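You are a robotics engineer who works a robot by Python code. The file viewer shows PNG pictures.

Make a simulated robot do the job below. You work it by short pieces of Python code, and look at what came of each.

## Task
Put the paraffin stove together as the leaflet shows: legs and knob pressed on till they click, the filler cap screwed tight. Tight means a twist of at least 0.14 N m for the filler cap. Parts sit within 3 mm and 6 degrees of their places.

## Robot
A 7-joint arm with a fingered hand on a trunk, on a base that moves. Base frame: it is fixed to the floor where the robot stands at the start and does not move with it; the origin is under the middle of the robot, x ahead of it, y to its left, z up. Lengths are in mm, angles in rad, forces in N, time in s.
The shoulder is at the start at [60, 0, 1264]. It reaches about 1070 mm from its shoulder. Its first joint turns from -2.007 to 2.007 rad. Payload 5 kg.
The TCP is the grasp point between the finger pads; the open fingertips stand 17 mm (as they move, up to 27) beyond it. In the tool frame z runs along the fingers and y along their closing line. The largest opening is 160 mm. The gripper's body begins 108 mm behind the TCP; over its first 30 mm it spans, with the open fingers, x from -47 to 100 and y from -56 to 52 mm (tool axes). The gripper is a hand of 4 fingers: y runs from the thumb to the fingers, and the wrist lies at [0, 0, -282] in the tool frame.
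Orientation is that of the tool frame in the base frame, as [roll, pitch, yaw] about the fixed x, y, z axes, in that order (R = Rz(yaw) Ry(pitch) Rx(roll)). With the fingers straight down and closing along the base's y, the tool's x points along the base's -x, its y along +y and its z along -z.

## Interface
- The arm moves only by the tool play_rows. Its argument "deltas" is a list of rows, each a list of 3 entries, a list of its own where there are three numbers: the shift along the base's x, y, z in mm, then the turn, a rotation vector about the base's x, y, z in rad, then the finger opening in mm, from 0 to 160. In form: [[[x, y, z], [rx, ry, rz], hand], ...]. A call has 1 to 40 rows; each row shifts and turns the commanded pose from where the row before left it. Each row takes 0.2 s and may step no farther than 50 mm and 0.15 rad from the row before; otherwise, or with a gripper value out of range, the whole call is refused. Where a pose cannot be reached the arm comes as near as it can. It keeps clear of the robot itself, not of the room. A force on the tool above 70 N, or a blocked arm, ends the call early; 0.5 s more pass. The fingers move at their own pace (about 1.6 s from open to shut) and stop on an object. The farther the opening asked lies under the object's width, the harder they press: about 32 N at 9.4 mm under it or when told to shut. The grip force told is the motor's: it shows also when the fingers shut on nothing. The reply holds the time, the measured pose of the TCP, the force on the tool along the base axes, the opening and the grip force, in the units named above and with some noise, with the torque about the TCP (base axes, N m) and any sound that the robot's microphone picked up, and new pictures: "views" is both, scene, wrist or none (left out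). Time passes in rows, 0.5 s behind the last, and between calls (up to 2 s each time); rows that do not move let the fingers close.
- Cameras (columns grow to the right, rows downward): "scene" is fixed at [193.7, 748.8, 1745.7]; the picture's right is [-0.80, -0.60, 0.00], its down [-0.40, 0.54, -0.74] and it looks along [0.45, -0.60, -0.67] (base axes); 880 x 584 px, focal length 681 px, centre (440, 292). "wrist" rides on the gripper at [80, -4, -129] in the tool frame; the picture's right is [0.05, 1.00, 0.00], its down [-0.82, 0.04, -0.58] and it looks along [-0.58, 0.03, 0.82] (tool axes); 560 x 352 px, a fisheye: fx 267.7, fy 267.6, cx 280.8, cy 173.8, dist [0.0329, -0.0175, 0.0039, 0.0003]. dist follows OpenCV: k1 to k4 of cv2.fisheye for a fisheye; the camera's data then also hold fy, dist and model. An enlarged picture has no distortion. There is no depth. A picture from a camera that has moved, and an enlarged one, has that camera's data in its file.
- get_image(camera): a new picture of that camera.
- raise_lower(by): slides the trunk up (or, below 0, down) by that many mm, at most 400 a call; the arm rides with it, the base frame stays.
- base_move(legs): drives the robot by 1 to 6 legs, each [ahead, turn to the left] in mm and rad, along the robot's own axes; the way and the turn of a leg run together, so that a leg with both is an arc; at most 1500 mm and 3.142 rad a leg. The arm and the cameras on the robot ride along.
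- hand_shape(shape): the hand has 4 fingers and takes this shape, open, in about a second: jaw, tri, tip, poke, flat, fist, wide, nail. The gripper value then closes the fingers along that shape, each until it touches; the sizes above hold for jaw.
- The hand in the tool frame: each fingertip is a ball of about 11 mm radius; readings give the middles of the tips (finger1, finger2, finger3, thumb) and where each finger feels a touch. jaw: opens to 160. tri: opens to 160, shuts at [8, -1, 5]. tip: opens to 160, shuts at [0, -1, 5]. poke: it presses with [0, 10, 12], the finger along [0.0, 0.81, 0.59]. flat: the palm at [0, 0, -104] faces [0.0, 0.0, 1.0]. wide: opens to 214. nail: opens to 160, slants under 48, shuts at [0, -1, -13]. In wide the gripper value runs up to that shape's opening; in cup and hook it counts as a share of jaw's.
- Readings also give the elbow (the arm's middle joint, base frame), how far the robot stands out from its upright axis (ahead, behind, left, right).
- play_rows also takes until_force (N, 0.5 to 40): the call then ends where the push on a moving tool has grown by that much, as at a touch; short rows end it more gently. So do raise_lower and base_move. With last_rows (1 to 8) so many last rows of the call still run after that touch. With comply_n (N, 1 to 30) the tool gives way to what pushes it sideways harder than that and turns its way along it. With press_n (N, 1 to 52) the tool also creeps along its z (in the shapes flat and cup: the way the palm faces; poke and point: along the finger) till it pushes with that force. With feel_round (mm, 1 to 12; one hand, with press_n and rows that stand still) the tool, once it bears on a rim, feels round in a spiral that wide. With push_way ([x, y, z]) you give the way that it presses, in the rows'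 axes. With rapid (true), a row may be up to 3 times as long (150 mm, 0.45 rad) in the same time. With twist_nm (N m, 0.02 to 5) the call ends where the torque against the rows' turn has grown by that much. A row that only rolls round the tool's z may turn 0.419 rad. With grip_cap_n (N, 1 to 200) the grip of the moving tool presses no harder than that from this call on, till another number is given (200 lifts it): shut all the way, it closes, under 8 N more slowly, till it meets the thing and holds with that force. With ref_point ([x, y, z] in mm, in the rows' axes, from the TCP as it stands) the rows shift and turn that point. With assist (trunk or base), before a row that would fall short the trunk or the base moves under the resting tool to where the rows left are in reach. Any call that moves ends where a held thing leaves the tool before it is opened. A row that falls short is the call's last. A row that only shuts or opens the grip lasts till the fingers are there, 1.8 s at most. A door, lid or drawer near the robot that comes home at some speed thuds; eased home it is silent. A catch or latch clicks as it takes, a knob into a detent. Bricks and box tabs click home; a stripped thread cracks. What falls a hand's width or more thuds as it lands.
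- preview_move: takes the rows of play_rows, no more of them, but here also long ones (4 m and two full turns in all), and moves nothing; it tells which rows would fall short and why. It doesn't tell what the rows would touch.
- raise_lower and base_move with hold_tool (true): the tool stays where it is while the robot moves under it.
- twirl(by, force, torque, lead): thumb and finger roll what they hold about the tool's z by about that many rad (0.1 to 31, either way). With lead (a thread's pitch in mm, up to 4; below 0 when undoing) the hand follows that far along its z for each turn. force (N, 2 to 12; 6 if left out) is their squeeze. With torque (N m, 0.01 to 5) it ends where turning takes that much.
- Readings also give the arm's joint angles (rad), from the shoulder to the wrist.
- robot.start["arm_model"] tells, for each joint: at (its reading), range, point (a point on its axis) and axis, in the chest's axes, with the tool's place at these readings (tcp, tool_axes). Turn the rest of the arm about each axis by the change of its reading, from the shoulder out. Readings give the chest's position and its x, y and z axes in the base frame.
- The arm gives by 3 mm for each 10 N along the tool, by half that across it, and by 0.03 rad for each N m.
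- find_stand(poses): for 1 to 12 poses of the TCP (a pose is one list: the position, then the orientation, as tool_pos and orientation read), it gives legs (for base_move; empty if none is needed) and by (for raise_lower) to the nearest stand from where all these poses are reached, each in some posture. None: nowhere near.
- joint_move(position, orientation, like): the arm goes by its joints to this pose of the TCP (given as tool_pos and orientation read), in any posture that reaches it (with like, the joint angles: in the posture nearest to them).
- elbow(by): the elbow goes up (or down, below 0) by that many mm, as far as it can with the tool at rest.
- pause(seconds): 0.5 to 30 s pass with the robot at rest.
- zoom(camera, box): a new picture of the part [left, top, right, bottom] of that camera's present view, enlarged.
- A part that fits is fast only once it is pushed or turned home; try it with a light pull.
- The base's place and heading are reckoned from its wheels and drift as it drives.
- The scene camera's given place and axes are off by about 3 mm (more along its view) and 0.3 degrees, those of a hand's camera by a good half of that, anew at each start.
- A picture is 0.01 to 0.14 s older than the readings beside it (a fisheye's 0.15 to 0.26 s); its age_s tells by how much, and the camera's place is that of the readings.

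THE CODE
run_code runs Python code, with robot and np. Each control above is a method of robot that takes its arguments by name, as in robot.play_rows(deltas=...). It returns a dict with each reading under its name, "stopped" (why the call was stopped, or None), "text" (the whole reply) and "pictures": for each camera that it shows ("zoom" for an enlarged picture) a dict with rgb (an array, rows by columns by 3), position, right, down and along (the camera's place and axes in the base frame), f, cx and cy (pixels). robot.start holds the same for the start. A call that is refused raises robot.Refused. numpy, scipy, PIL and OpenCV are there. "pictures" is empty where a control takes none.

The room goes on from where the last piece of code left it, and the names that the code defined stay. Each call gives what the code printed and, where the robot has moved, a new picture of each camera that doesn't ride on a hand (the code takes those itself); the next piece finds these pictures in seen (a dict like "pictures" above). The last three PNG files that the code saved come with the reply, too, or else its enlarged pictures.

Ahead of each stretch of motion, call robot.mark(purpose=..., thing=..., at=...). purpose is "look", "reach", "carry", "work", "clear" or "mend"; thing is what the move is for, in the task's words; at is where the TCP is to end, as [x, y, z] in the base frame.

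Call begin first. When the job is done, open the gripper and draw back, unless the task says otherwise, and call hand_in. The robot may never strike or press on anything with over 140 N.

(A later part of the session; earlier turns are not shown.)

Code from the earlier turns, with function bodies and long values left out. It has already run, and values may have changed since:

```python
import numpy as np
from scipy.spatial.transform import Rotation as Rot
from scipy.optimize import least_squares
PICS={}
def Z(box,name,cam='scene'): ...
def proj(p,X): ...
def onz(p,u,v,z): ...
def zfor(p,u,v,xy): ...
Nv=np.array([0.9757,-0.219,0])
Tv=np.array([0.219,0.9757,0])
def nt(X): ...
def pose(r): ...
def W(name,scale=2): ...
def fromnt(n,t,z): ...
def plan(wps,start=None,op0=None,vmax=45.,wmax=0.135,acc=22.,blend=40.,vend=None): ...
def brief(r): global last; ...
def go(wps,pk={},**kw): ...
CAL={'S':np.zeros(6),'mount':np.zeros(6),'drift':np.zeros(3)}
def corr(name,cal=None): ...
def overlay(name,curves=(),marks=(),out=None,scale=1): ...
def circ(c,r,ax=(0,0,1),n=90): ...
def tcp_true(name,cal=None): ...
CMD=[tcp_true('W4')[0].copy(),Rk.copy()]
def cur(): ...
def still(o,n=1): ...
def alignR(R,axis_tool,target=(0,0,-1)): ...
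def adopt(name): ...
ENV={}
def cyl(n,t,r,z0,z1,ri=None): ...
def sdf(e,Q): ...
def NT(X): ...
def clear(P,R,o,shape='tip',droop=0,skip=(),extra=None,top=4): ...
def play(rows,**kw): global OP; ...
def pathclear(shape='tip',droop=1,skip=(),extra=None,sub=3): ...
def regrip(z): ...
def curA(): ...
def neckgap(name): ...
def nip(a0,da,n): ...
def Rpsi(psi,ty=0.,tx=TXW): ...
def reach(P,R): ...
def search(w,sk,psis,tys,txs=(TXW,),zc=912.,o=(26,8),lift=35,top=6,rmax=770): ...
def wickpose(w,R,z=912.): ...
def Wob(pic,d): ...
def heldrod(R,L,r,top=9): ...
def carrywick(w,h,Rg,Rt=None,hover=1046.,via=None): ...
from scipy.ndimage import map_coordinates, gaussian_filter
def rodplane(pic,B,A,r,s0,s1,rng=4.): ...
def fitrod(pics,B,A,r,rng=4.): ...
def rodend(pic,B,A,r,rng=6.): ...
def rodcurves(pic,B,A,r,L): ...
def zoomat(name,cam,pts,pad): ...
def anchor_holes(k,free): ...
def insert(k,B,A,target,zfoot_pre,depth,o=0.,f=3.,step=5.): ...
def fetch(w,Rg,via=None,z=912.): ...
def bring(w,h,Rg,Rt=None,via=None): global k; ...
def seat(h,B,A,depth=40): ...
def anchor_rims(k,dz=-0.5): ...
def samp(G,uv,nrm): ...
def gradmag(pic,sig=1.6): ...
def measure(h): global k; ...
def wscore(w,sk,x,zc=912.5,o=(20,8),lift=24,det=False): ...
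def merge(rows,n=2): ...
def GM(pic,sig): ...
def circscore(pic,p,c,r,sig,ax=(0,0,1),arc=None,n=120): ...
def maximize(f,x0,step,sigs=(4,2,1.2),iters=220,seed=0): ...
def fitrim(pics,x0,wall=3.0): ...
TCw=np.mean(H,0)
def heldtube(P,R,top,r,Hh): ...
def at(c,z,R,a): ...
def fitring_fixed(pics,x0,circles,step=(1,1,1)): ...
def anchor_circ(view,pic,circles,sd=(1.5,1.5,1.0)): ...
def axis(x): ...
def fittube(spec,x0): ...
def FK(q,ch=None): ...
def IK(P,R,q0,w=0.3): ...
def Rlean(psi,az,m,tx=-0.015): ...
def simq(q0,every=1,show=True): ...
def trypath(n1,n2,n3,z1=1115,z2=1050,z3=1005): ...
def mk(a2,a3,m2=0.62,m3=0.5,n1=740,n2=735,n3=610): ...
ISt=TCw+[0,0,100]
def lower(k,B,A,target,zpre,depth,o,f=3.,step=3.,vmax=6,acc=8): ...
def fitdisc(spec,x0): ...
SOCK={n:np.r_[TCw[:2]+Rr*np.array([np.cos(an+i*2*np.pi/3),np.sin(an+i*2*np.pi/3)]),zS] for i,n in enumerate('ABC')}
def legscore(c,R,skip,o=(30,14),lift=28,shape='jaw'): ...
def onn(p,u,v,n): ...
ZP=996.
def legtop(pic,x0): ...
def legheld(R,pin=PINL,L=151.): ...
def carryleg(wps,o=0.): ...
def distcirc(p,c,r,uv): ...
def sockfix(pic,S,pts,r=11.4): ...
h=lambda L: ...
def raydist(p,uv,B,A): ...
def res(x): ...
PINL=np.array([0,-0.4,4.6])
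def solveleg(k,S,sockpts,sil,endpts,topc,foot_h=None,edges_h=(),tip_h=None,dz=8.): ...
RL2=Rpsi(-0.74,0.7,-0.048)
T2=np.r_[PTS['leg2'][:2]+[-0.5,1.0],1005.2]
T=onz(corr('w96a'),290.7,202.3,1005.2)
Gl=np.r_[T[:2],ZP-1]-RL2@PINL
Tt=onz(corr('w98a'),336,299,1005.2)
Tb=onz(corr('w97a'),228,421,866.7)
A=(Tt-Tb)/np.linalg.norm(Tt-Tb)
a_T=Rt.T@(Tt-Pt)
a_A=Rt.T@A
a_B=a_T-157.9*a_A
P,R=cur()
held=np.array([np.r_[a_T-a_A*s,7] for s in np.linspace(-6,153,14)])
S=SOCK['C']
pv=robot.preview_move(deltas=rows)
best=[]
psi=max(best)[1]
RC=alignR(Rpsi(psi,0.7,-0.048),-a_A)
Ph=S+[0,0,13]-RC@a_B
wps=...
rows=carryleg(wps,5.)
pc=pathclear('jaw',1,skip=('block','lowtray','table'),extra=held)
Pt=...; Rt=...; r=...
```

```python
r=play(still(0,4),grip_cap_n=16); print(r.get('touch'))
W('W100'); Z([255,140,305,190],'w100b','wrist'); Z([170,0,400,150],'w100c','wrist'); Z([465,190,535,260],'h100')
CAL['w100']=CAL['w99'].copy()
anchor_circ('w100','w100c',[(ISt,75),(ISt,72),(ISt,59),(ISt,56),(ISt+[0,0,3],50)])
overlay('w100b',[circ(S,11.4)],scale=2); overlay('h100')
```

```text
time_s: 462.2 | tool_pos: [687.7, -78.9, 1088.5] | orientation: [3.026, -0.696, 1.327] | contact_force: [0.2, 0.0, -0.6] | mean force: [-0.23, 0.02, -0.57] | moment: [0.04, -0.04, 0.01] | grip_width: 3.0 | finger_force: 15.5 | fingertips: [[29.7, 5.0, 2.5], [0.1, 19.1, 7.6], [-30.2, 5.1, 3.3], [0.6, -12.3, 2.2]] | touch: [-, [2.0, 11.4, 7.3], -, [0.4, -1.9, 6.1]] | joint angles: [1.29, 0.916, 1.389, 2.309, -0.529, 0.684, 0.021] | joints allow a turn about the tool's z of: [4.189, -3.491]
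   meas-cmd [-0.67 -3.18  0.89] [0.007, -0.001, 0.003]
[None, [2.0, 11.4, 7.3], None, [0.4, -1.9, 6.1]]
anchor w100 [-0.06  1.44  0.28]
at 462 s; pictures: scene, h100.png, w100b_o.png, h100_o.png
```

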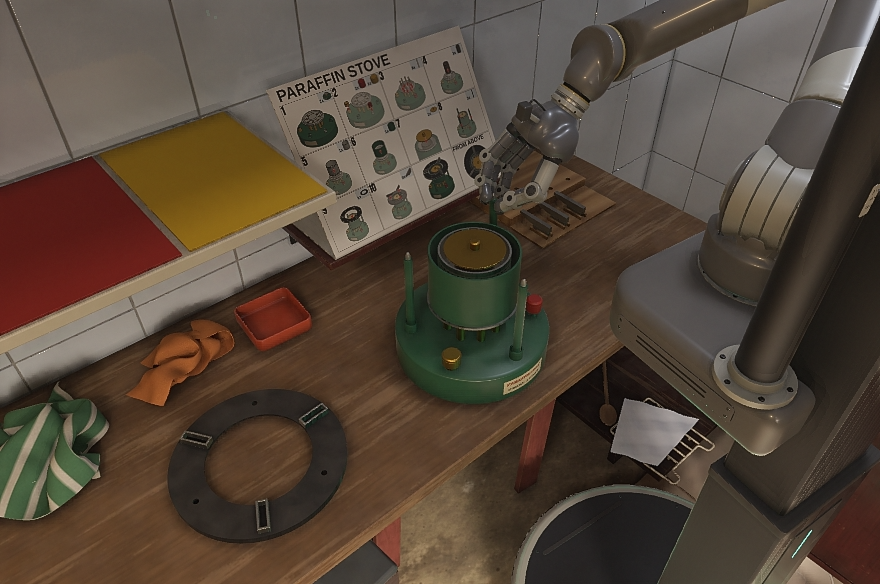

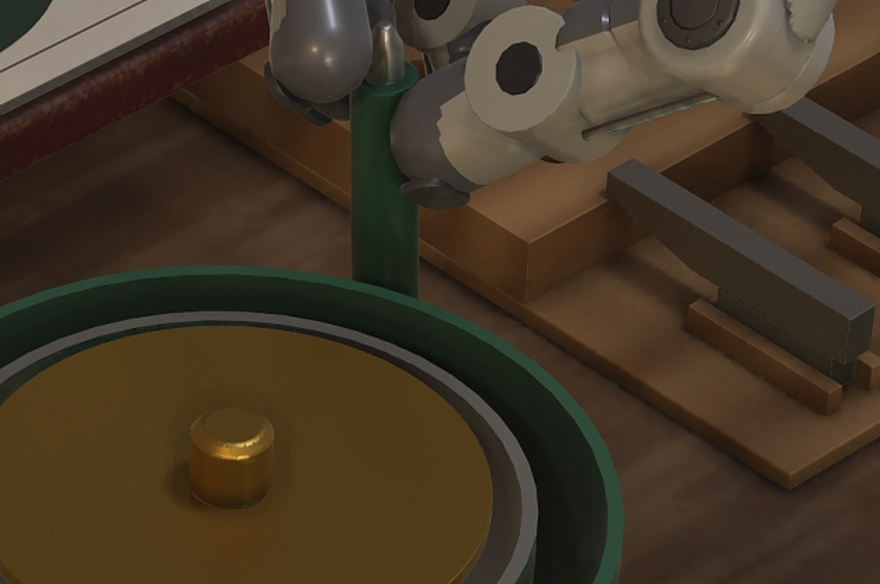

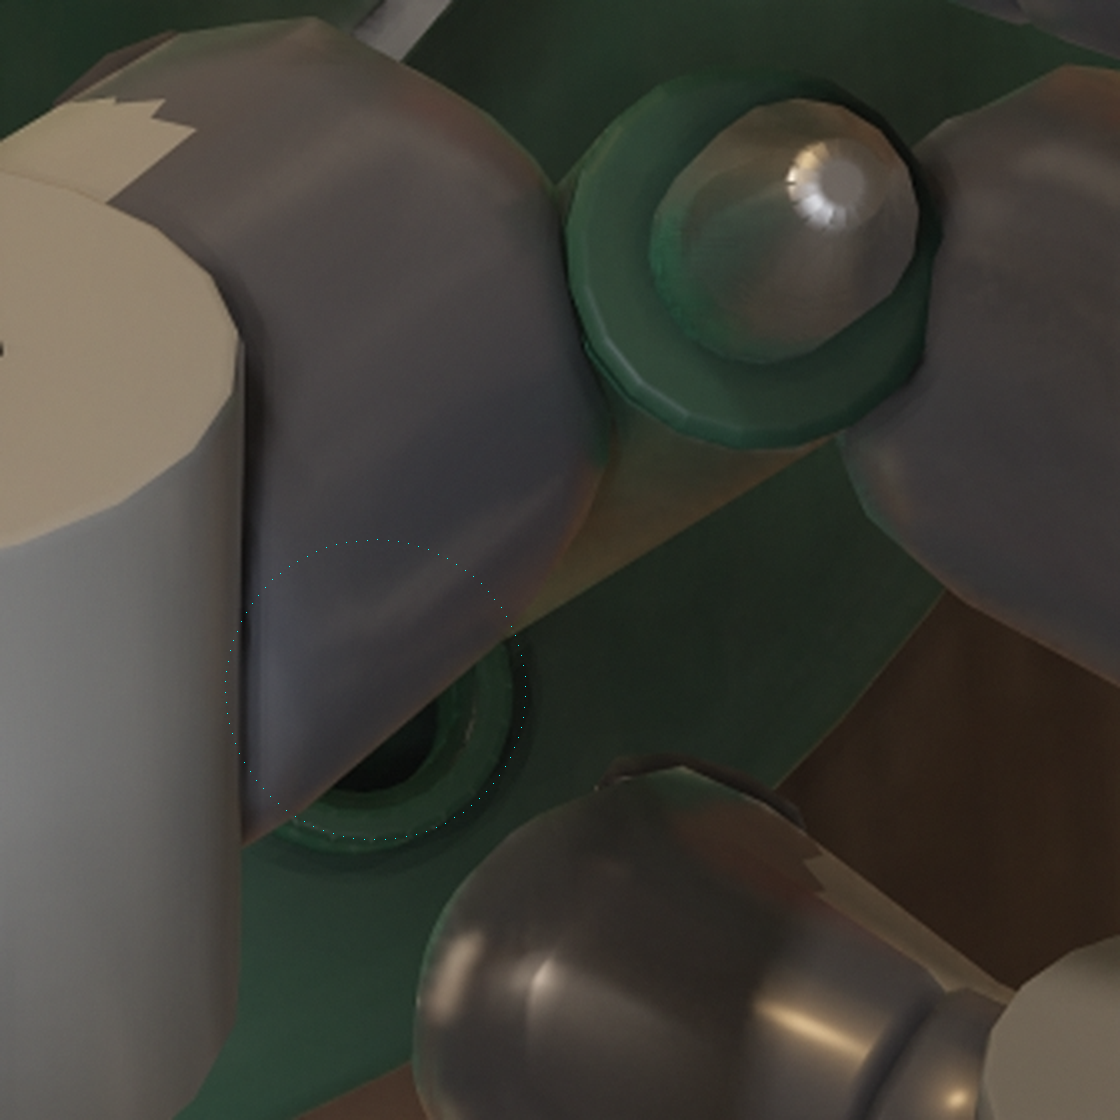

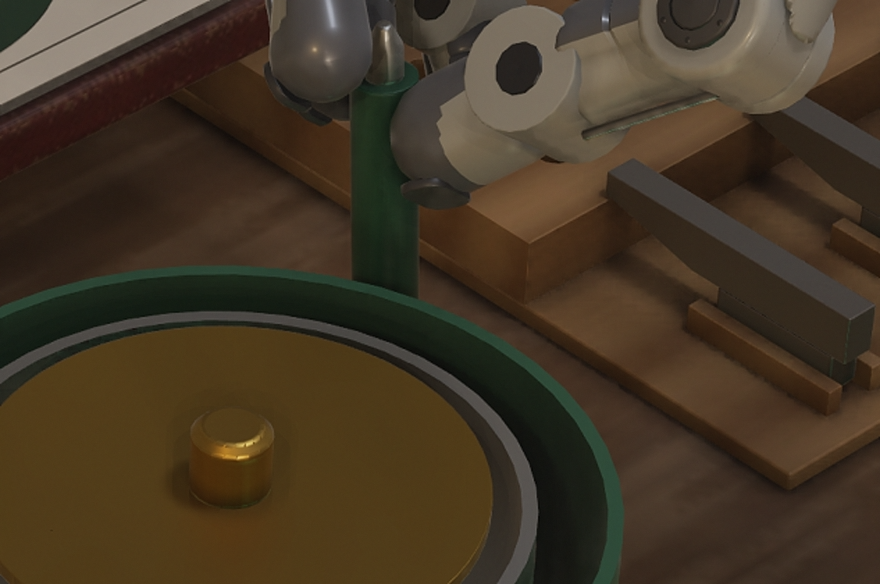

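```python
Z([486,194,504,226],'h100a'); Z([485,190,515,230],'h100b')
def edgepts(pic,rows_,x0f,w=6):
    im=gaussian_filter(PICS[pic]['rgb'].astype(float),(2,1.2,0)); g=np.linalg.norm(np.gradient(im/(im.sum(2,keepdims=True)+30),axis=1),axis=2); out=[]
    for y in rows_:
        x0=int(round(x0f(y))); s=g[y,x0-w:x0+w+1]; s2=np.clip(s-s.max()*.6,0,None); out.append((x0-w+(s2@np.arange(len(s)))/s2.sum(),y))
    return out
Le=edgepts('h100',range(115,272,12),lambda y:351.5); Re=edgepts('h100',range(220,290,10),lambda y:417.5); print(np.round(Le,1).tolist(),np.round(Re,1).tolist())
k=100
d,e=sockfix('w100b',S,h([(275,830),(320,848),(370,852),(430,835),(480,790),(508,725),(510,660)])); print(d,e.round(2))
cz=corr('w100b')['position'][2]; u=-d[:2]/(1065-S[2]); CAL['w100']=CAL['w100']+np.r_[-(cz-1065)*u,0,u[1],-u[0],0]
pw=corr('w100b'); ph=corr('h100'); Pt,Rt=tcp_true('W100')
def res(x):
    T=x[:3]; A=axis(x); B=T-157.9*A; r_=x[5]
    r=list((proj(pw,T)[0]-h([(757,260)])[0])/4)+list((proj(pw,T+12*A)[0]-h([(842,183)])[0])/4)+[(raydist(pw,q,B,A)-7)/.25 for q in h([(830,440),(670,538),(514,635)])]
    r+=[(raydist(ph,q,B,A)-r_)/.2 for q in Le+Re]+list((proj(ph,T+12*A)[0]-[386.5,27])/3)+[(r_-7)/.2]
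    return r
s=least_squares(res,np.r_[Pt+Rt@a_T,0,0,7]); T=s.x[:3]; A=axis(s.x); B=T-157.9*A; print(T-S,B-S,A.round(4).tolist(),s.x[5],s.fun.round(1))
overlay('w100b',[circ(S,11.4),circ(T,7,A),circ(B,7,A)],[T+12*A],scale=2); overlay('h100',[circ(T,7,A),circ(T-50*A,7,A)],[T+12*A])
```

```text
[[350.9, 115.0], [350.6, 127.0], [350.2, 139.0], [350.4, 151.0], [350.4, 163.0], [350.6, 175.0], [351.0, 187.0], [351.1, 199.0], [351.5, 211.0], [351.9, 223.0], [352.1, 235.0], [351.9, 247.0], [352.2, 259.0], [352.4, 271.0]] [[418.6, 220.0], [418.7, 230.0], [418.0, 240.0], [418.2, 250.0], [419.3, 260.0], [417.6, 270.0], [417.4, 280.0]]
[-1.36 -0.65  0.  ] [ 0.27  0.08 -0.02 -0.05 -0.17 -0.08  0.42 -0.07 -0.03]
[  2.19   1.36 168.75] [-8.6   2.69 11.23] [0.0683, -0.0084, 0.9976] 6.8622634392995066 [ 0.1 -0.5  0.1  0.1 -0.  -0.1  0.  -0.4  0.1  0.6  0.5  0.5  0.5  0.2  0.2 -0.1 -0.4 -0.5 -0.2 -0.4 -0.5  0.2  0.4 -0.4 -0.1  1.  -0.8 -1.  -0.8
  0.3 -0.7]
at 462 s; pictures: h100b.png, w100b_o.png, h100_o.png
```

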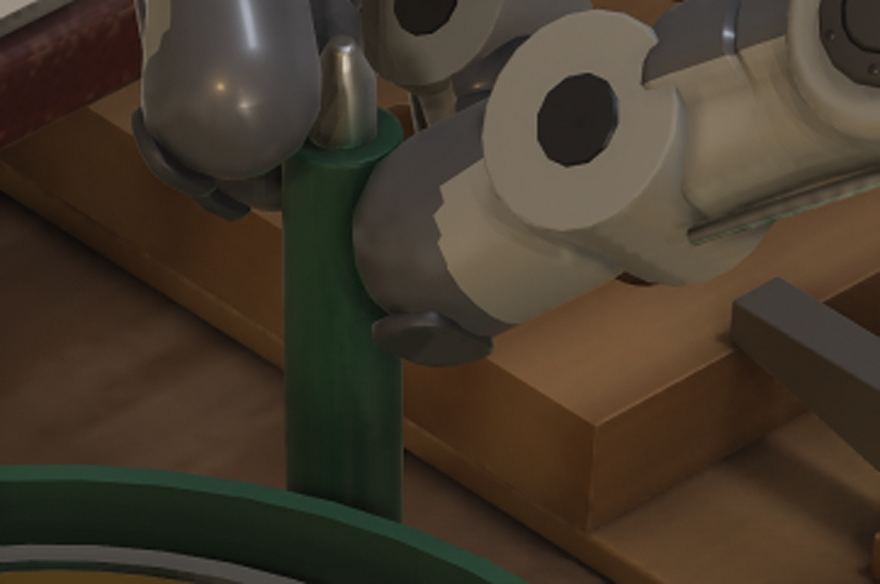

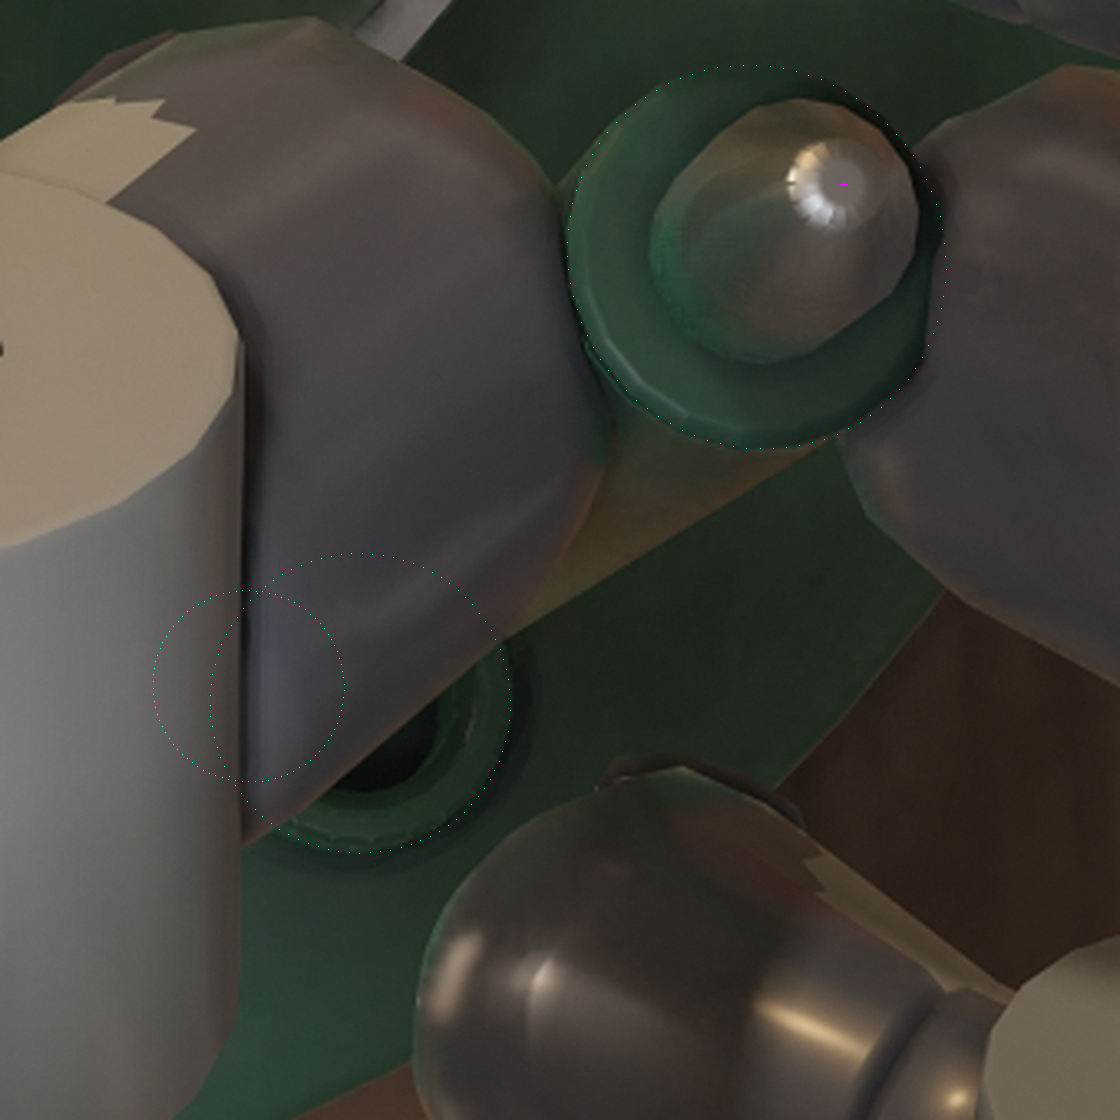

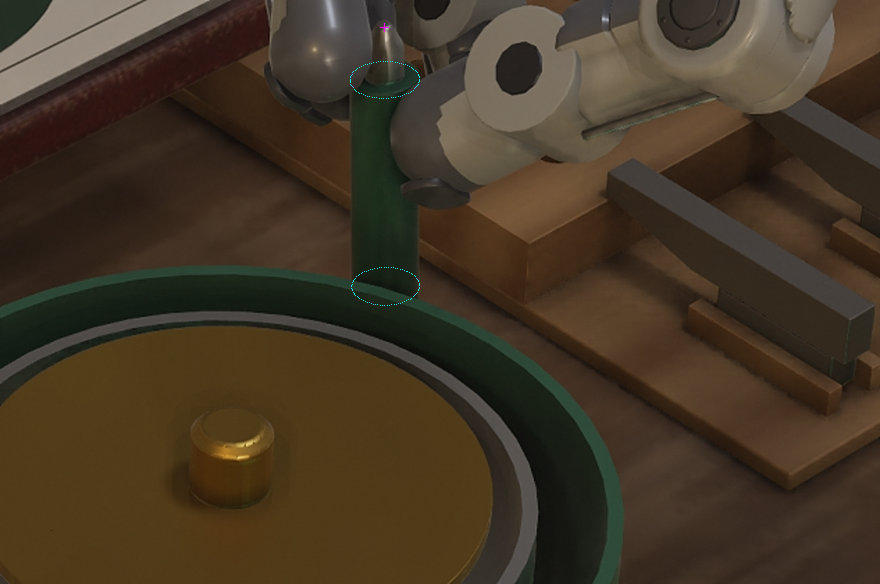

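```python
P,R=tcp_true('W100'); a_B=R.T@(B-P); a_T=R.T@(T-P); dR=alignR(R,R.T@-A)@R.T
def tipgap(P_,R_,tips):
    Q=NT(P_+np.array(tips)@R_.T); return (sdf(ENV['casingS'],Q)-11.5).round(1)
for dpsi in(0,-0.05,-0.1,-0.15):
    Rn_=Rot.from_rotvec([0,0,dpsi]).as_matrix()@dR@R; Pn=S+[0,0,-17]-Rn_@a_B
    print(dpsi,tipgap(Pn,Rn_,last['fingertips']),clear(Pn,Rn_,28,'jaw',top=1),clear(Pn,Rn_,0,'jaw',top=1),round(reach(Pn,Rn_)))
```

```text
0 [10.5 31.2 45.7 16.2] [(11.1, 'casingS', 'thtip')] [(12.1, 'casingS', 'f1tip')] 368
-0.05 [10.9 31.7 45.2 15.3] [(9.7, 'casingS', 'thtip')] [(12.8, 'casingS', 'f1tip')] 358
-0.1 [11.3 32.2 44.6 14.4] [(8.1, 'casingS', 'th')] [(13.2, 'casingS', 'th')] 348
-0.15 [11.7 32.6 43.9 13.6] [(5.8, 'casingS', 'th')] [(11.6, 'casingS', 'th')] 339
at 462 s; pictures: none, as the robot has not moved
```

```python
CMD[0]=P.copy(); Rn=dR@CMD[1]; Pp=S+[0,0,6]-dR@R@a_B
r=go([(Pp,Rn,0)],pk=dict(vmax=6,acc=6,wmax=0.04)); print(r.get('touch'))
W('W101'); Z([255,140,305,190],'w101b','wrist'); Z([465,190,535,260],'h101')
CAL['w101']=CAL['w100'].copy(); Pt,Rt=tcp_true('W101'); Tn=Pt+Rt@a_T; Bn=Pt+Rt@a_B; print(Tn-S,Bn-S)
overlay('w101b',[circ(S,11.4),circ(Tn,7),circ(Bn,7)],[Tn+[0,0,12]],scale=2); overlay('h101',[circ(Tn,7),circ(Tn*.7+Bn*.3,7)],[Tn+[0,0,12]])
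```

```text
time_s: 463.2 | tool_pos: [687.2, -80.3, 1082.7] | orientation: [2.931, -0.695, 1.388] | contact_force: [0.0, 0.6, 0.0] | moment: [-0.01, 0.01, 0.02] | grip_width: 3.0 | finger_force: 16.4 | fingertips: [[29.7, 5.0, 2.5], [0.1, 19.1, 7.6], [-30.2, 5.1, 3.3], [0.6, -12.3, 2.2]] | touch: [-, [1.2, 10.1, 7.3], -, [0.8, -2.0, 6.0]] | joint angles: [1.326, 0.929, 1.388, 2.356, -0.543, 0.595, 0.009] | joints allow a turn about the tool's z of: [4.189, -3.491]
   meas-cmd [ 0.97 -3.37 -1.32] [-0.001, -0.004, 0.003]
[None, [1.2, 10.1, 7.3], None, [0.8, -2.0, 6.0]]
[  0.37  -1.12 164.02] [ 1.14 -2.24  6.13]
at 463 s; pictures: scene, h101.png, w101b_o.png, h101_o.png
```

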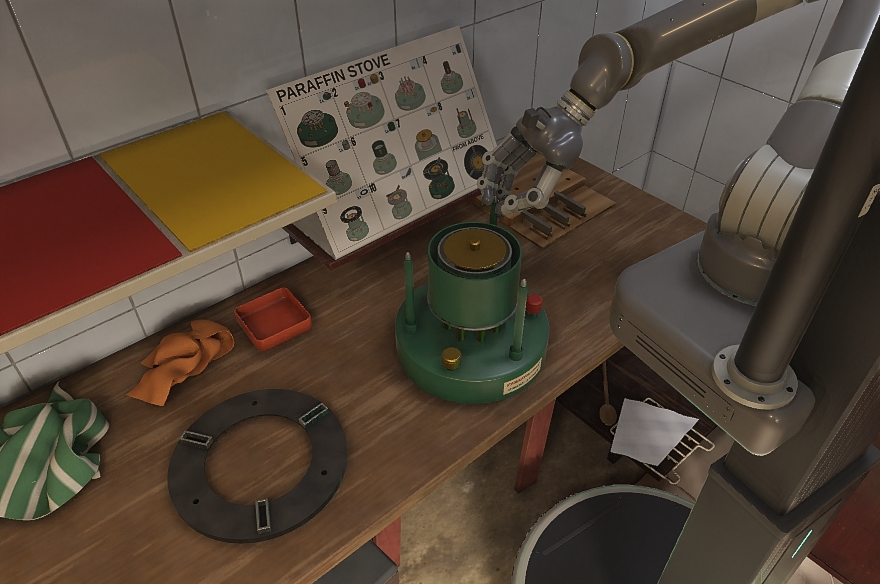

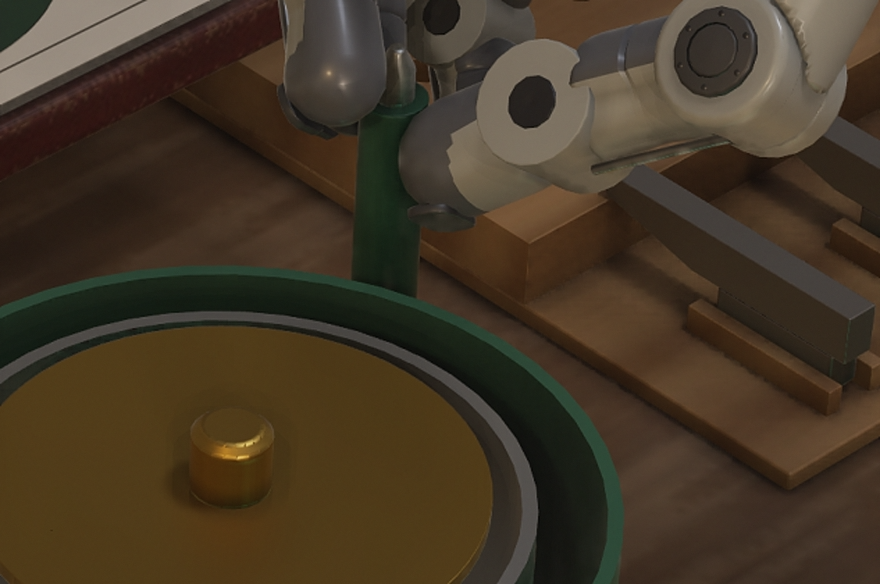

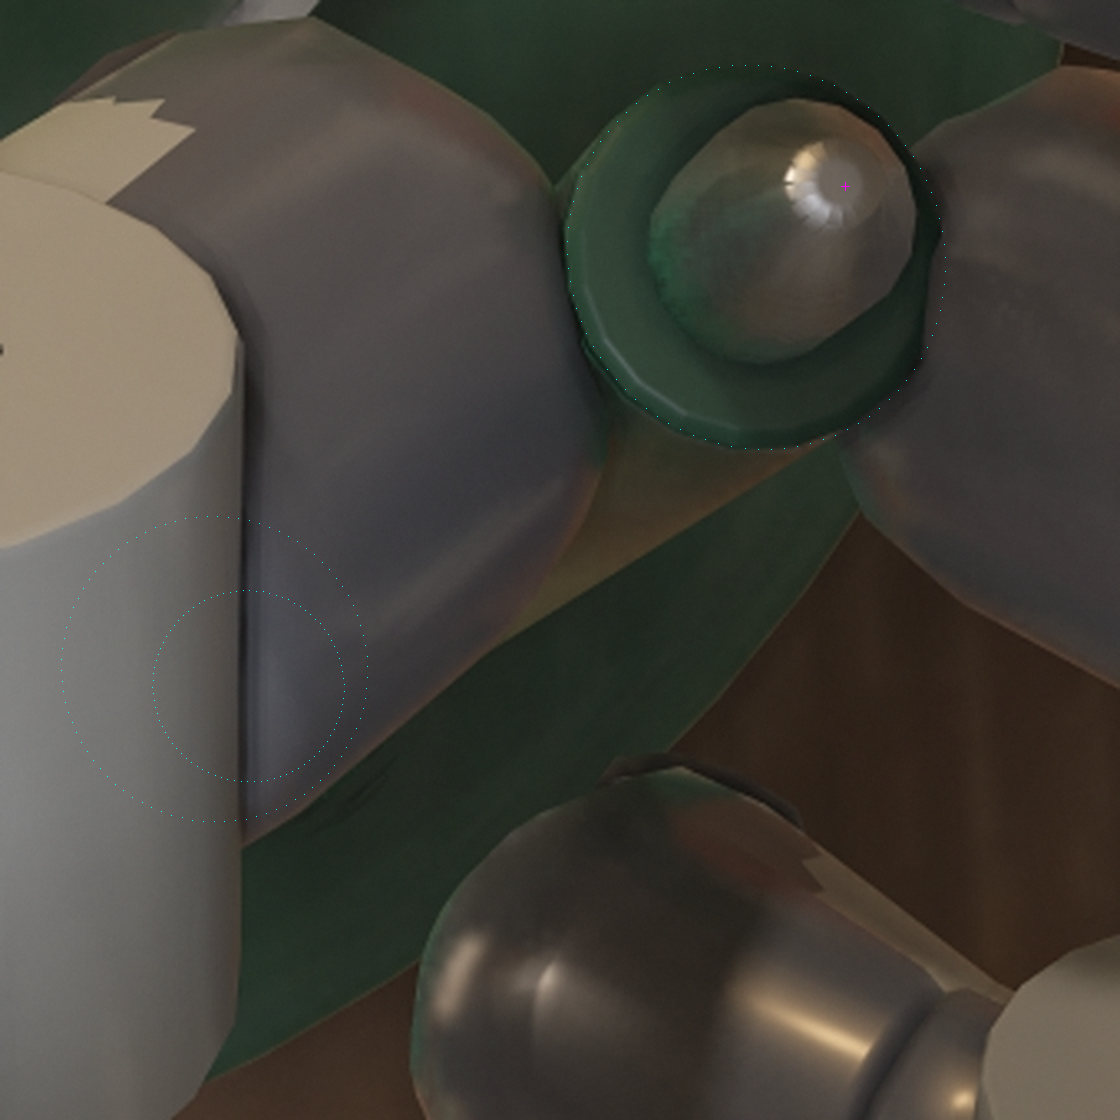

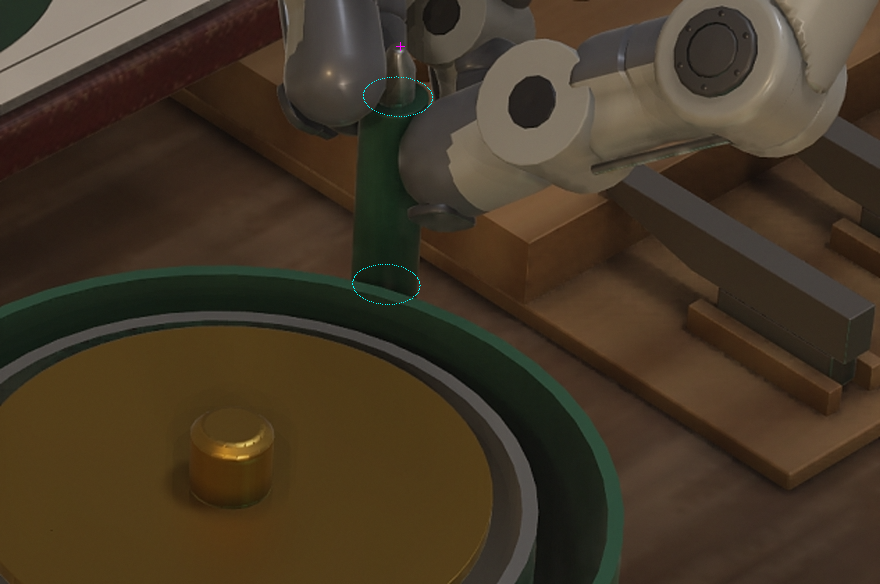

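```python
Z([170,0,400,150],'w101c','wrist')
base=CAL['w100'].copy()
def f(x,sg):
    cal=dict(CAL); cal['w101']=base+np.r_[x,0,0,0]; p=corr('w101c',cal)
    return sum(circscore('w101c',p,c,r_,sg) for c,r_ in[(ISt,75),(ISt,72),(ISt,59),(ISt,56),(ISt+[0,0,3],50)])-0.002*np.sum((x/1.5)**2)
x,b=maximize(f,[0,0,0],[1,1,.7],iters=100); print(x); CAL['w101']=base+np.r_[x,0,0,0]
Pt,Rt=tcp_true('W101'); Tn=Pt+Rt@a_T; Bn=Pt+Rt@a_B; print(Tn-S,Bn-S)
# tank edge in both views as a check on the tilt
for pic,pts in(('w100b',[(940,595),(850,712),(780,788),(400,1075),(310,1116)]),('w101b',[(858,513),(760,650),(670,750),(410,968),(220,1075)])):
    p=corr(pic); print([round(np.linalg.norm(onz(p,*q,898.)[:2]-TCw[:2]),2) for q in h(pts)])
Le=edgepts('h101',range(135,275,12),lambda y:359-(y-130)*.045); ph=corr('h101'); An=(Tn-Bn)/157.9
print([round(raydist(ph,q,Bn,An)-6.86,2) for q in Le])
```

```text
[-0.16  1.21 -0.72]
[  0.21   0.1  163.3 ] [ 0.98 -1.03  5.4 ]
[np.float64(135.23), np.float64(135.38), np.float64(135.4), np.float64(135.52), np.float64(135.19)]
[np.float64(136.44), np.float64(136.34), np.float64(136.08), np.float64(135.62), np.float64(135.06)]
[np.float64(0.1), np.float64(0.13), np.float64(0.06), np.float64(0.06), np.float64(0.08), np.float64(0.03), np.float64(0.05), np.float64(-0.13), np.float64(-0.05), np.float64(-0.06), np.float64(-0.07), np.float64(-0.14)]
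at 463 s; pictures: w101c.png
```

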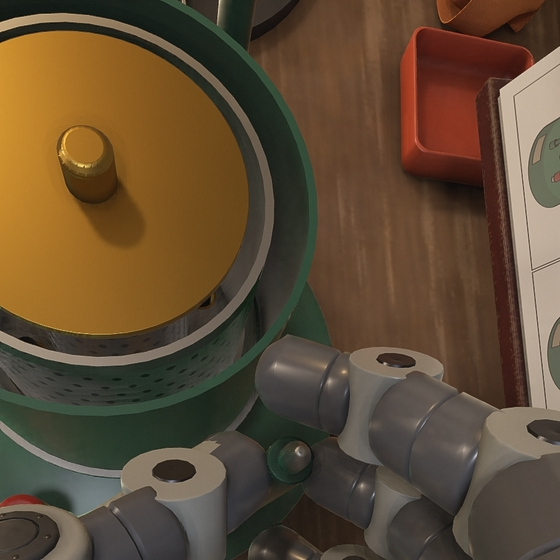

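```python
adopt('W101'); CMD[1]=Rn.copy(); z0=CMD[0][2]
r=play([[[-0.3,0.5,-3],[0,0,0],0.]]+[[[0,0,-3],[0,0,0],0.]]*8,until_force=4)
print('foot',Bn[2]-S[2]+CMD[0][2]-z0); Z([465,190,535,260],'h102'); W('W102')
```

```text
time_s: 465.8 | tool_pos: [686.9, -79.8, 1058.7] | orientation: [2.932, -0.695, 1.386] | contact_force: [-1.2, 0.3, -0.1] | moment: [0.0, 0.02, 0.04] | grip_width: 2.6 | finger_force: 16.3 | fingertips: [[29.7, 5.0, 2.5], [-0.3, 18.4, 7.0], [-29.9, 3.4, 3.5], [0.1, -11.7, 3.9]] | touch: [-, [0.4, 10.8, 7.3], -, [1.1, -2.6, 6.2]] | joint angles: [1.283, 0.949, 1.312, 2.36, -0.56, 0.539, 0.01] | joints allow a turn about the tool's z of: [4.363, -3.491] | heard: snap | stopped in row 9: the force on the tool changed by as much as was asked; the commanded pose now lies on the row's line, as far along as the tool got
foot -19.317089352004132
at 466 s; pictures: scene, h102.png, W102.png
```

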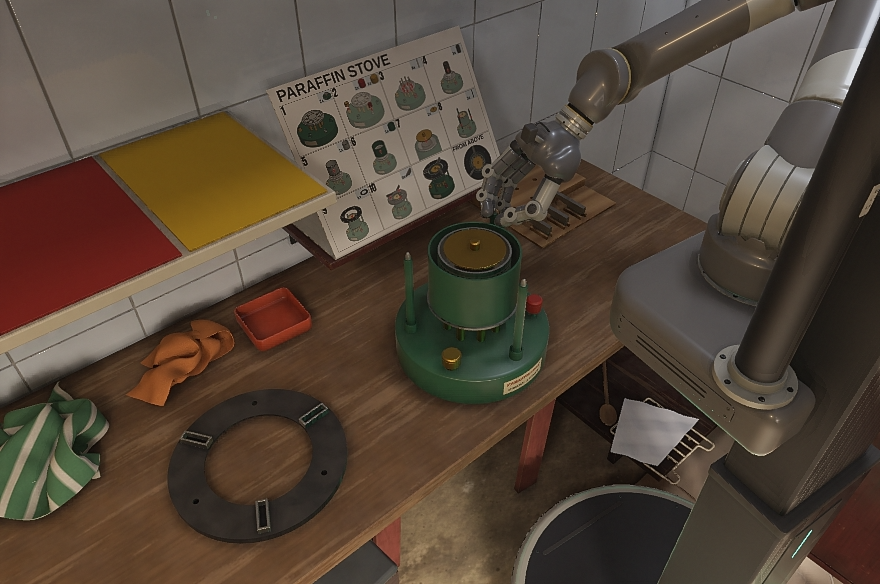

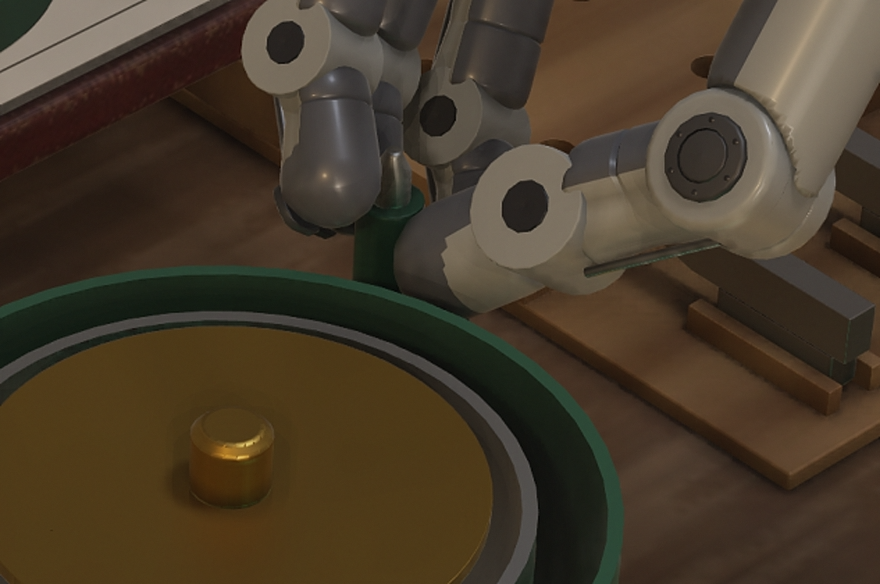

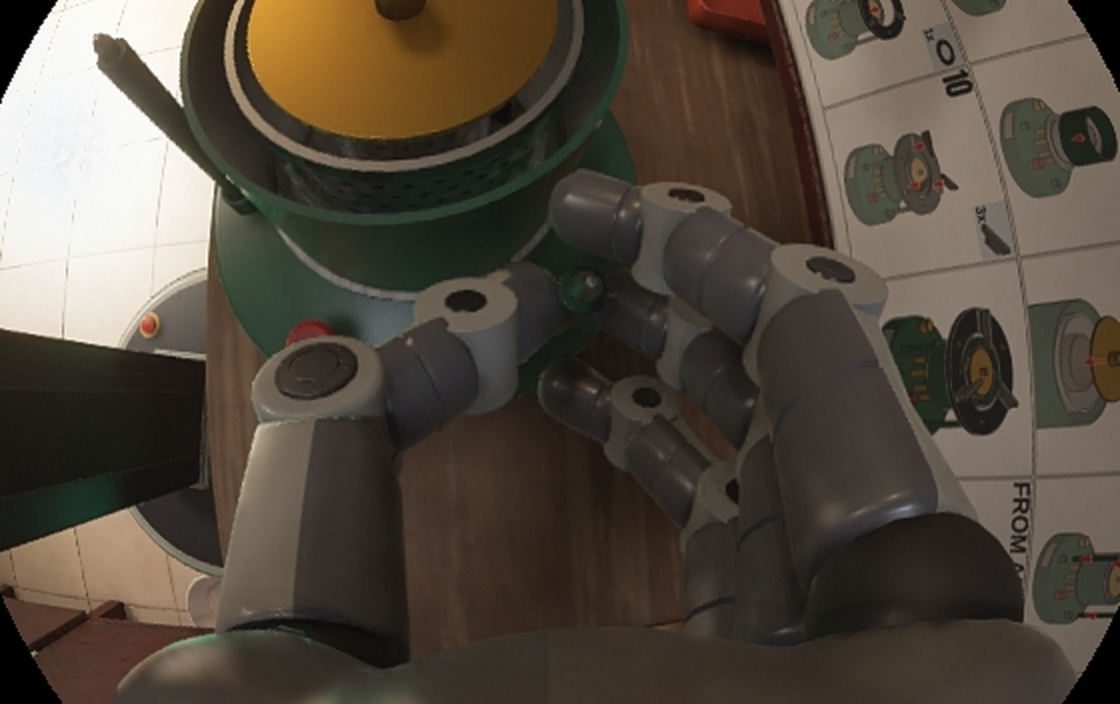

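```python
robot.mark(purpose='work',thing='leg',at=list(map(float,CMD[0])))
z0=pose(last)[0][2]
r=play([[[0,0,0.8],[0,0,0],0.]]*4,until_force=3); print(pose(r)[0][2]-z0)
ENV['legC']=cyl(*nt(SOCK['C'])[:2],7,905,1076)
Z([155,380,360,550],'h103'); Z([235,490,295,545],'h103a'); Z([285,392,345,435],'h103b')
```

```text
time_s: 466.8 | tool_pos: [686.7, -80.1, 1059.2] | orientation: [2.934, -0.695, 1.386] | contact_force: [-1.3, -0.5, -1.3] | moment: [0.01, 0.1, -0.01] | grip_width: 0.7 | finger_force: 16.2 | fingertips: [[29.7, 5.0, 2.5], [-0.3, 18.2, 7.7], [-29.9, 3.4, 3.5], [-0.7, -12.6, 3.4]] | touch: [-, [2.8, 10.9, 7.0], -, [1.4, -3.4, 6.1]] | joint angles: [1.283, 0.949, 1.314, 2.358, -0.559, 0.543, 0.009] | joints allow a turn about the tool's z of: [4.363, -3.491] | stopped in row 3: the force on the tool changed by as much as was asked; the commanded pose now lies on the row's line, as far along as the tool got
0.5
at 467 s; pictures: scene, h103.png, h103a.png, h103b.png
```

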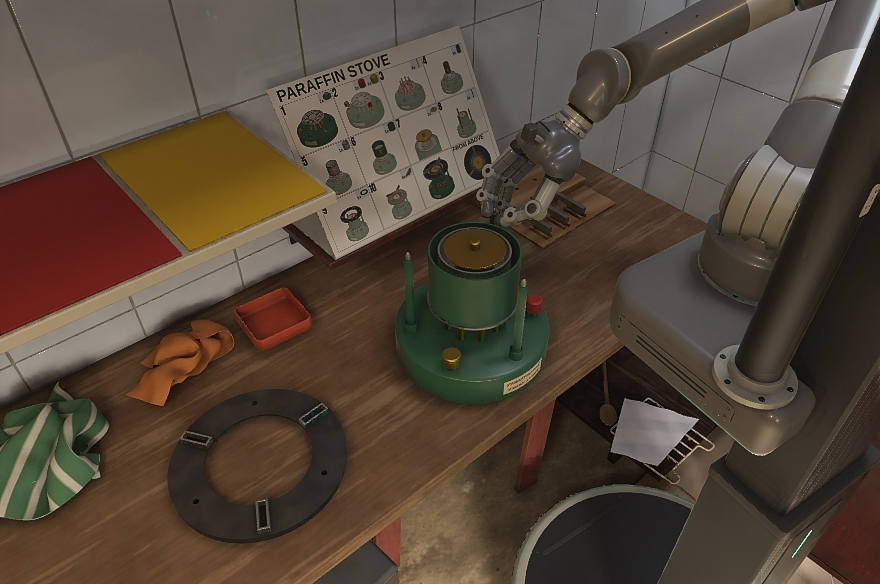

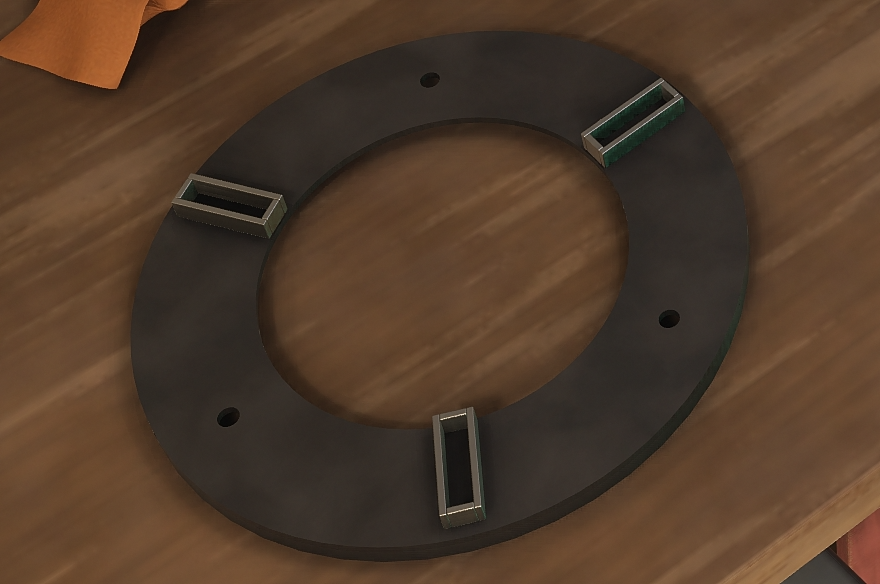

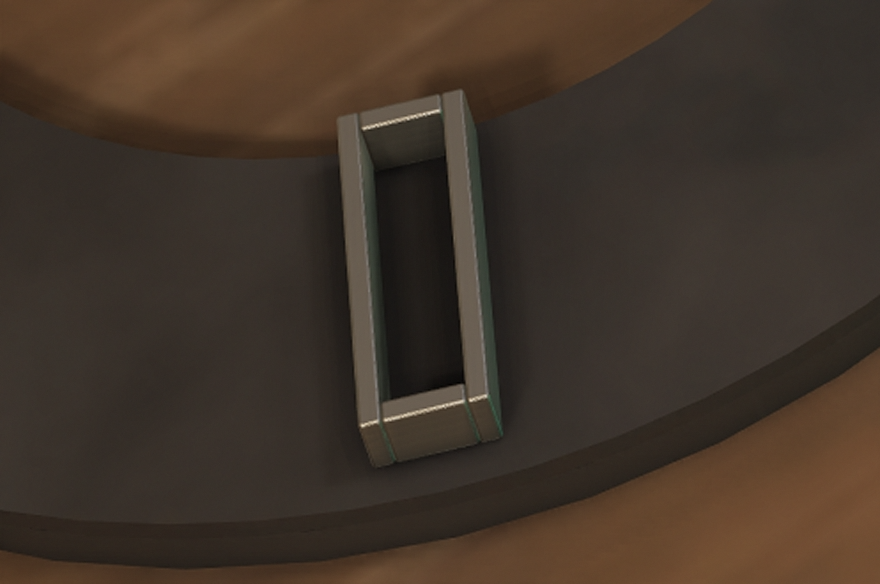

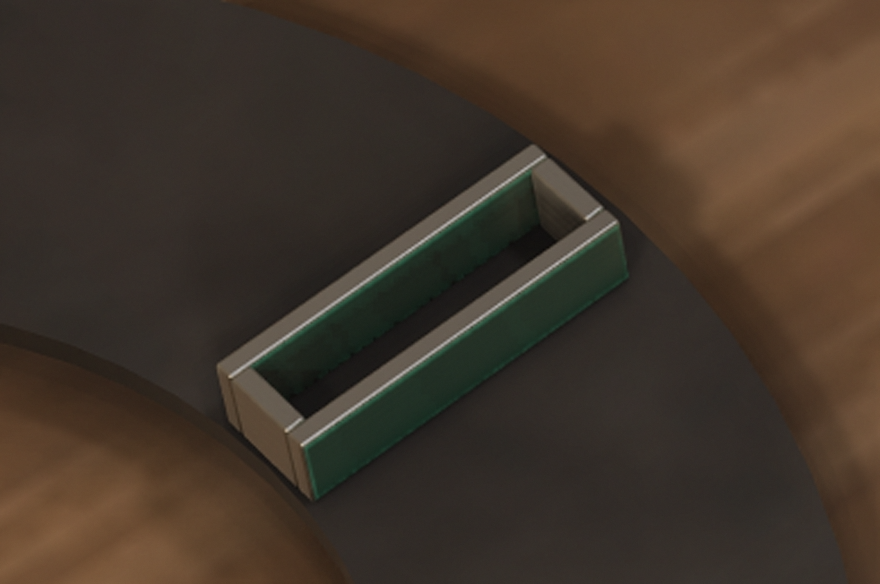

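```python
p=corr('h103'); pa=corr('h103a'); pb=corr('h103b')
hp=[(430,79.5),(669,318.5),(228,417)]
for z in(846,848,850):
    Hh=np.array([onz(p,*q,z) for q in hp]); c=Hh.mean(0); print(z,c,nt(c),np.linalg.norm(Hh-c,axis=1),np.degrees(np.arctan2(*(Hh-c)[:,1::-1].T)))
X=onz(pa,170,568,840); print('thick',zfor(pa,170,523,X[:2]))
zt=848
Hh=np.array([onz(p,*q,zt) for q in hp]); c=Hh.mean(0)
f=lambda x,sg: circscore('h103',p,np.r_[x[:2],zt],x[2],sg)+circscore('h103',p,np.r_[x[:2],zt],x[3],sg)
x,b=maximize(f,[c[0],c[1],135,82],[1,1,1,1]); print(x)
X=onz(pb,315,499,zt); print('box h',zfor(pb,305,447,X[:2])); X=onz(pa,377,467,zt); print(zfor(pa,362,427,X[:2]))
zb=858
for pic,qs in((pa,[(337,117),(461,90),(487,396),(361,427),(361,128),(441,110),(465,384),(382,402)]),(pb,[(218,363),(536,145),(617,221),(305,447)])):
    Q=np.array([onz(pic,*q,zb) for q in qs]); m=Q[:4].mean(0)-c; an=np.arctan2(m[1],m[0]); Rr_=Rot.from_rotvec([0,0,-an]).as_matrix(); print(np.degrees(an),((Q-c)@Rr_.T)[:,:2].round(1).tolist())
overlay('h103',[circ(np.r_[x[:2],zt],x[2]),circ(np.r_[x[:2],zt],x[3]),circ(np.r_[x[:2],840],x[2])]+[circ(q,4.7,n=24) for q in Hh])
```

```text
846 [789.81 425.45 846.  ] [677.44 588.08 846.  ] [109.34 109.33 109.35] [ -38.48 -158.47   81.53]
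848 [788.48 426.17 848.  ] [675.99 588.49 848.  ] [109.1  109.09 109.11] [ -38.48 -158.47   81.53]
850 [787.16 426.88 850.  ] [674.54 588.9  850.  ] [108.86 108.84 108.86] [ -38.48 -158.47   81.53]
thick [705.9  535.83 849.98]
[788.62 426.08 136.32  82.78]
box h [767.85 344.37 858.02]
[691.06 513.63 858.55]
141.55875453401956 [[83.0, -8.4], [83.2, 8.3], [130.1, 8.3], [130.3, -8.1], [85.6, -5.4], [85.6, 5.4], [127.6, 5.6], [127.4, -5.2]]
-98.29934158608415 [[84.0, 8.7], [130.9, 8.1], [130.6, -8.1], [83.9, -8.6]]
at 467 s; pictures: h103_o.png
```

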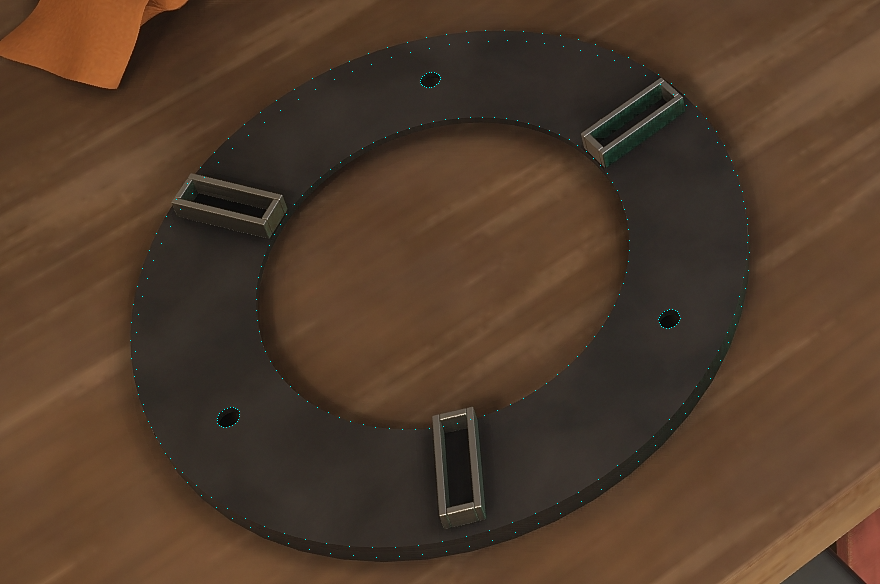

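```python
RC0=np.array([787.0,427.0,850.]); aH=np.radians(81.53)
a_nt=np.arctan2(Nv[1],Nv[0])
ENV['ring']=cyl(*nt(RC0)[:2],135.5,840,850,82)
ab=aH+np.pi/3; ub=np.array([np.cos(ab),np.sin(ab),0]); psiR=ab-a_nt; print(psiR)
RR=Rpsi(psiR,0,-0.02); print(RR[:,1],ub)
pinR=np.array([0,2.,4.5]); GR=np.r_[(RC0+108.7*ub)[:2],856.5]-RR@pinR
P,R=cur()
wps=[(P+[0,0,58]-R[:,2]*6,R,32,25),(fromnt(630,230,1135),Rpsi(0.95,0.3,-0.05),55,90),(fromnt(575,520,1040),Rpsi(2.1,0.05,-0.02),76,90),(GR+[0,0,85],RR,76,25),(GR+[0,0,40],RR,76)]
rows=plan(wps,op0=28,acc=18); pc=pathclear('jaw',0); print(len(rows),pc,[round(reach(*p[:2])) for p in plan.poses]); _=simq(last['joint angles'],every=3)
print(robot.preview_move(deltas=rows)['text'][:200])
```

```text
2.6909594078756465
[-0.78  0.62  0.02] [-0.78  0.62  0.  ]
26 [(0.4, 1, 'legC', 'f2tip'), (10.8, 1, 'casingS', 'thtip'), (26.8, 1, 'outerS', 'thtip'), (27.8, 12, 'legA', 'f3tip'), (30.7, 9, 'sknobS', 'thtip')] [368, 369, 371, 377, 387, 395, 405, 416, 428, 440, 454, 466, 475, 487, 501, 518, 536, 555, 576, 596, 617, 639, 660, 681, 698, 702, 703]
3 [1.36, 0.88, 1.51, 2.34, -0.52, 0.7, -0.01] 0.0 377
6 [1.11, 0.8, 1.53, 2.26, -0.62, 0.9, -0.14] 0.0 405
9 [0.79, 0.74, 1.48, 2.15, -0.74, 1.1, -0.27] 0.0 440
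12 [0.41, 0.75, 1.38, 2.04, -0.88, 1.22, -0.38] 0.0 475
15 [0.02, 0.84, 1.25, 1.9, -1.05, 1.26, -0.51] 0.0 518
18 [-0.33, 0.95, 1.13, 1.69, -1.21, 1.34, -0.74] 0.0 576
21 [-0.6, 1.1, 1.03, 1.43, -1.33, 1.38, -1.08] 0.0 639
24 [-0.79, 1.29, 0.97, 1.14, -1.4, 1.39, -1.49] 0.0 698
every row is in reach
fingertips at the last pose, as now bent (base frame): [[681.0, 470.0, 898.0], [689.0, 501.0, 893.0], [719.0, 516.0, 898.0], [714.0, 482.0, 897.0]]
at 467 s; pictures: scene
```

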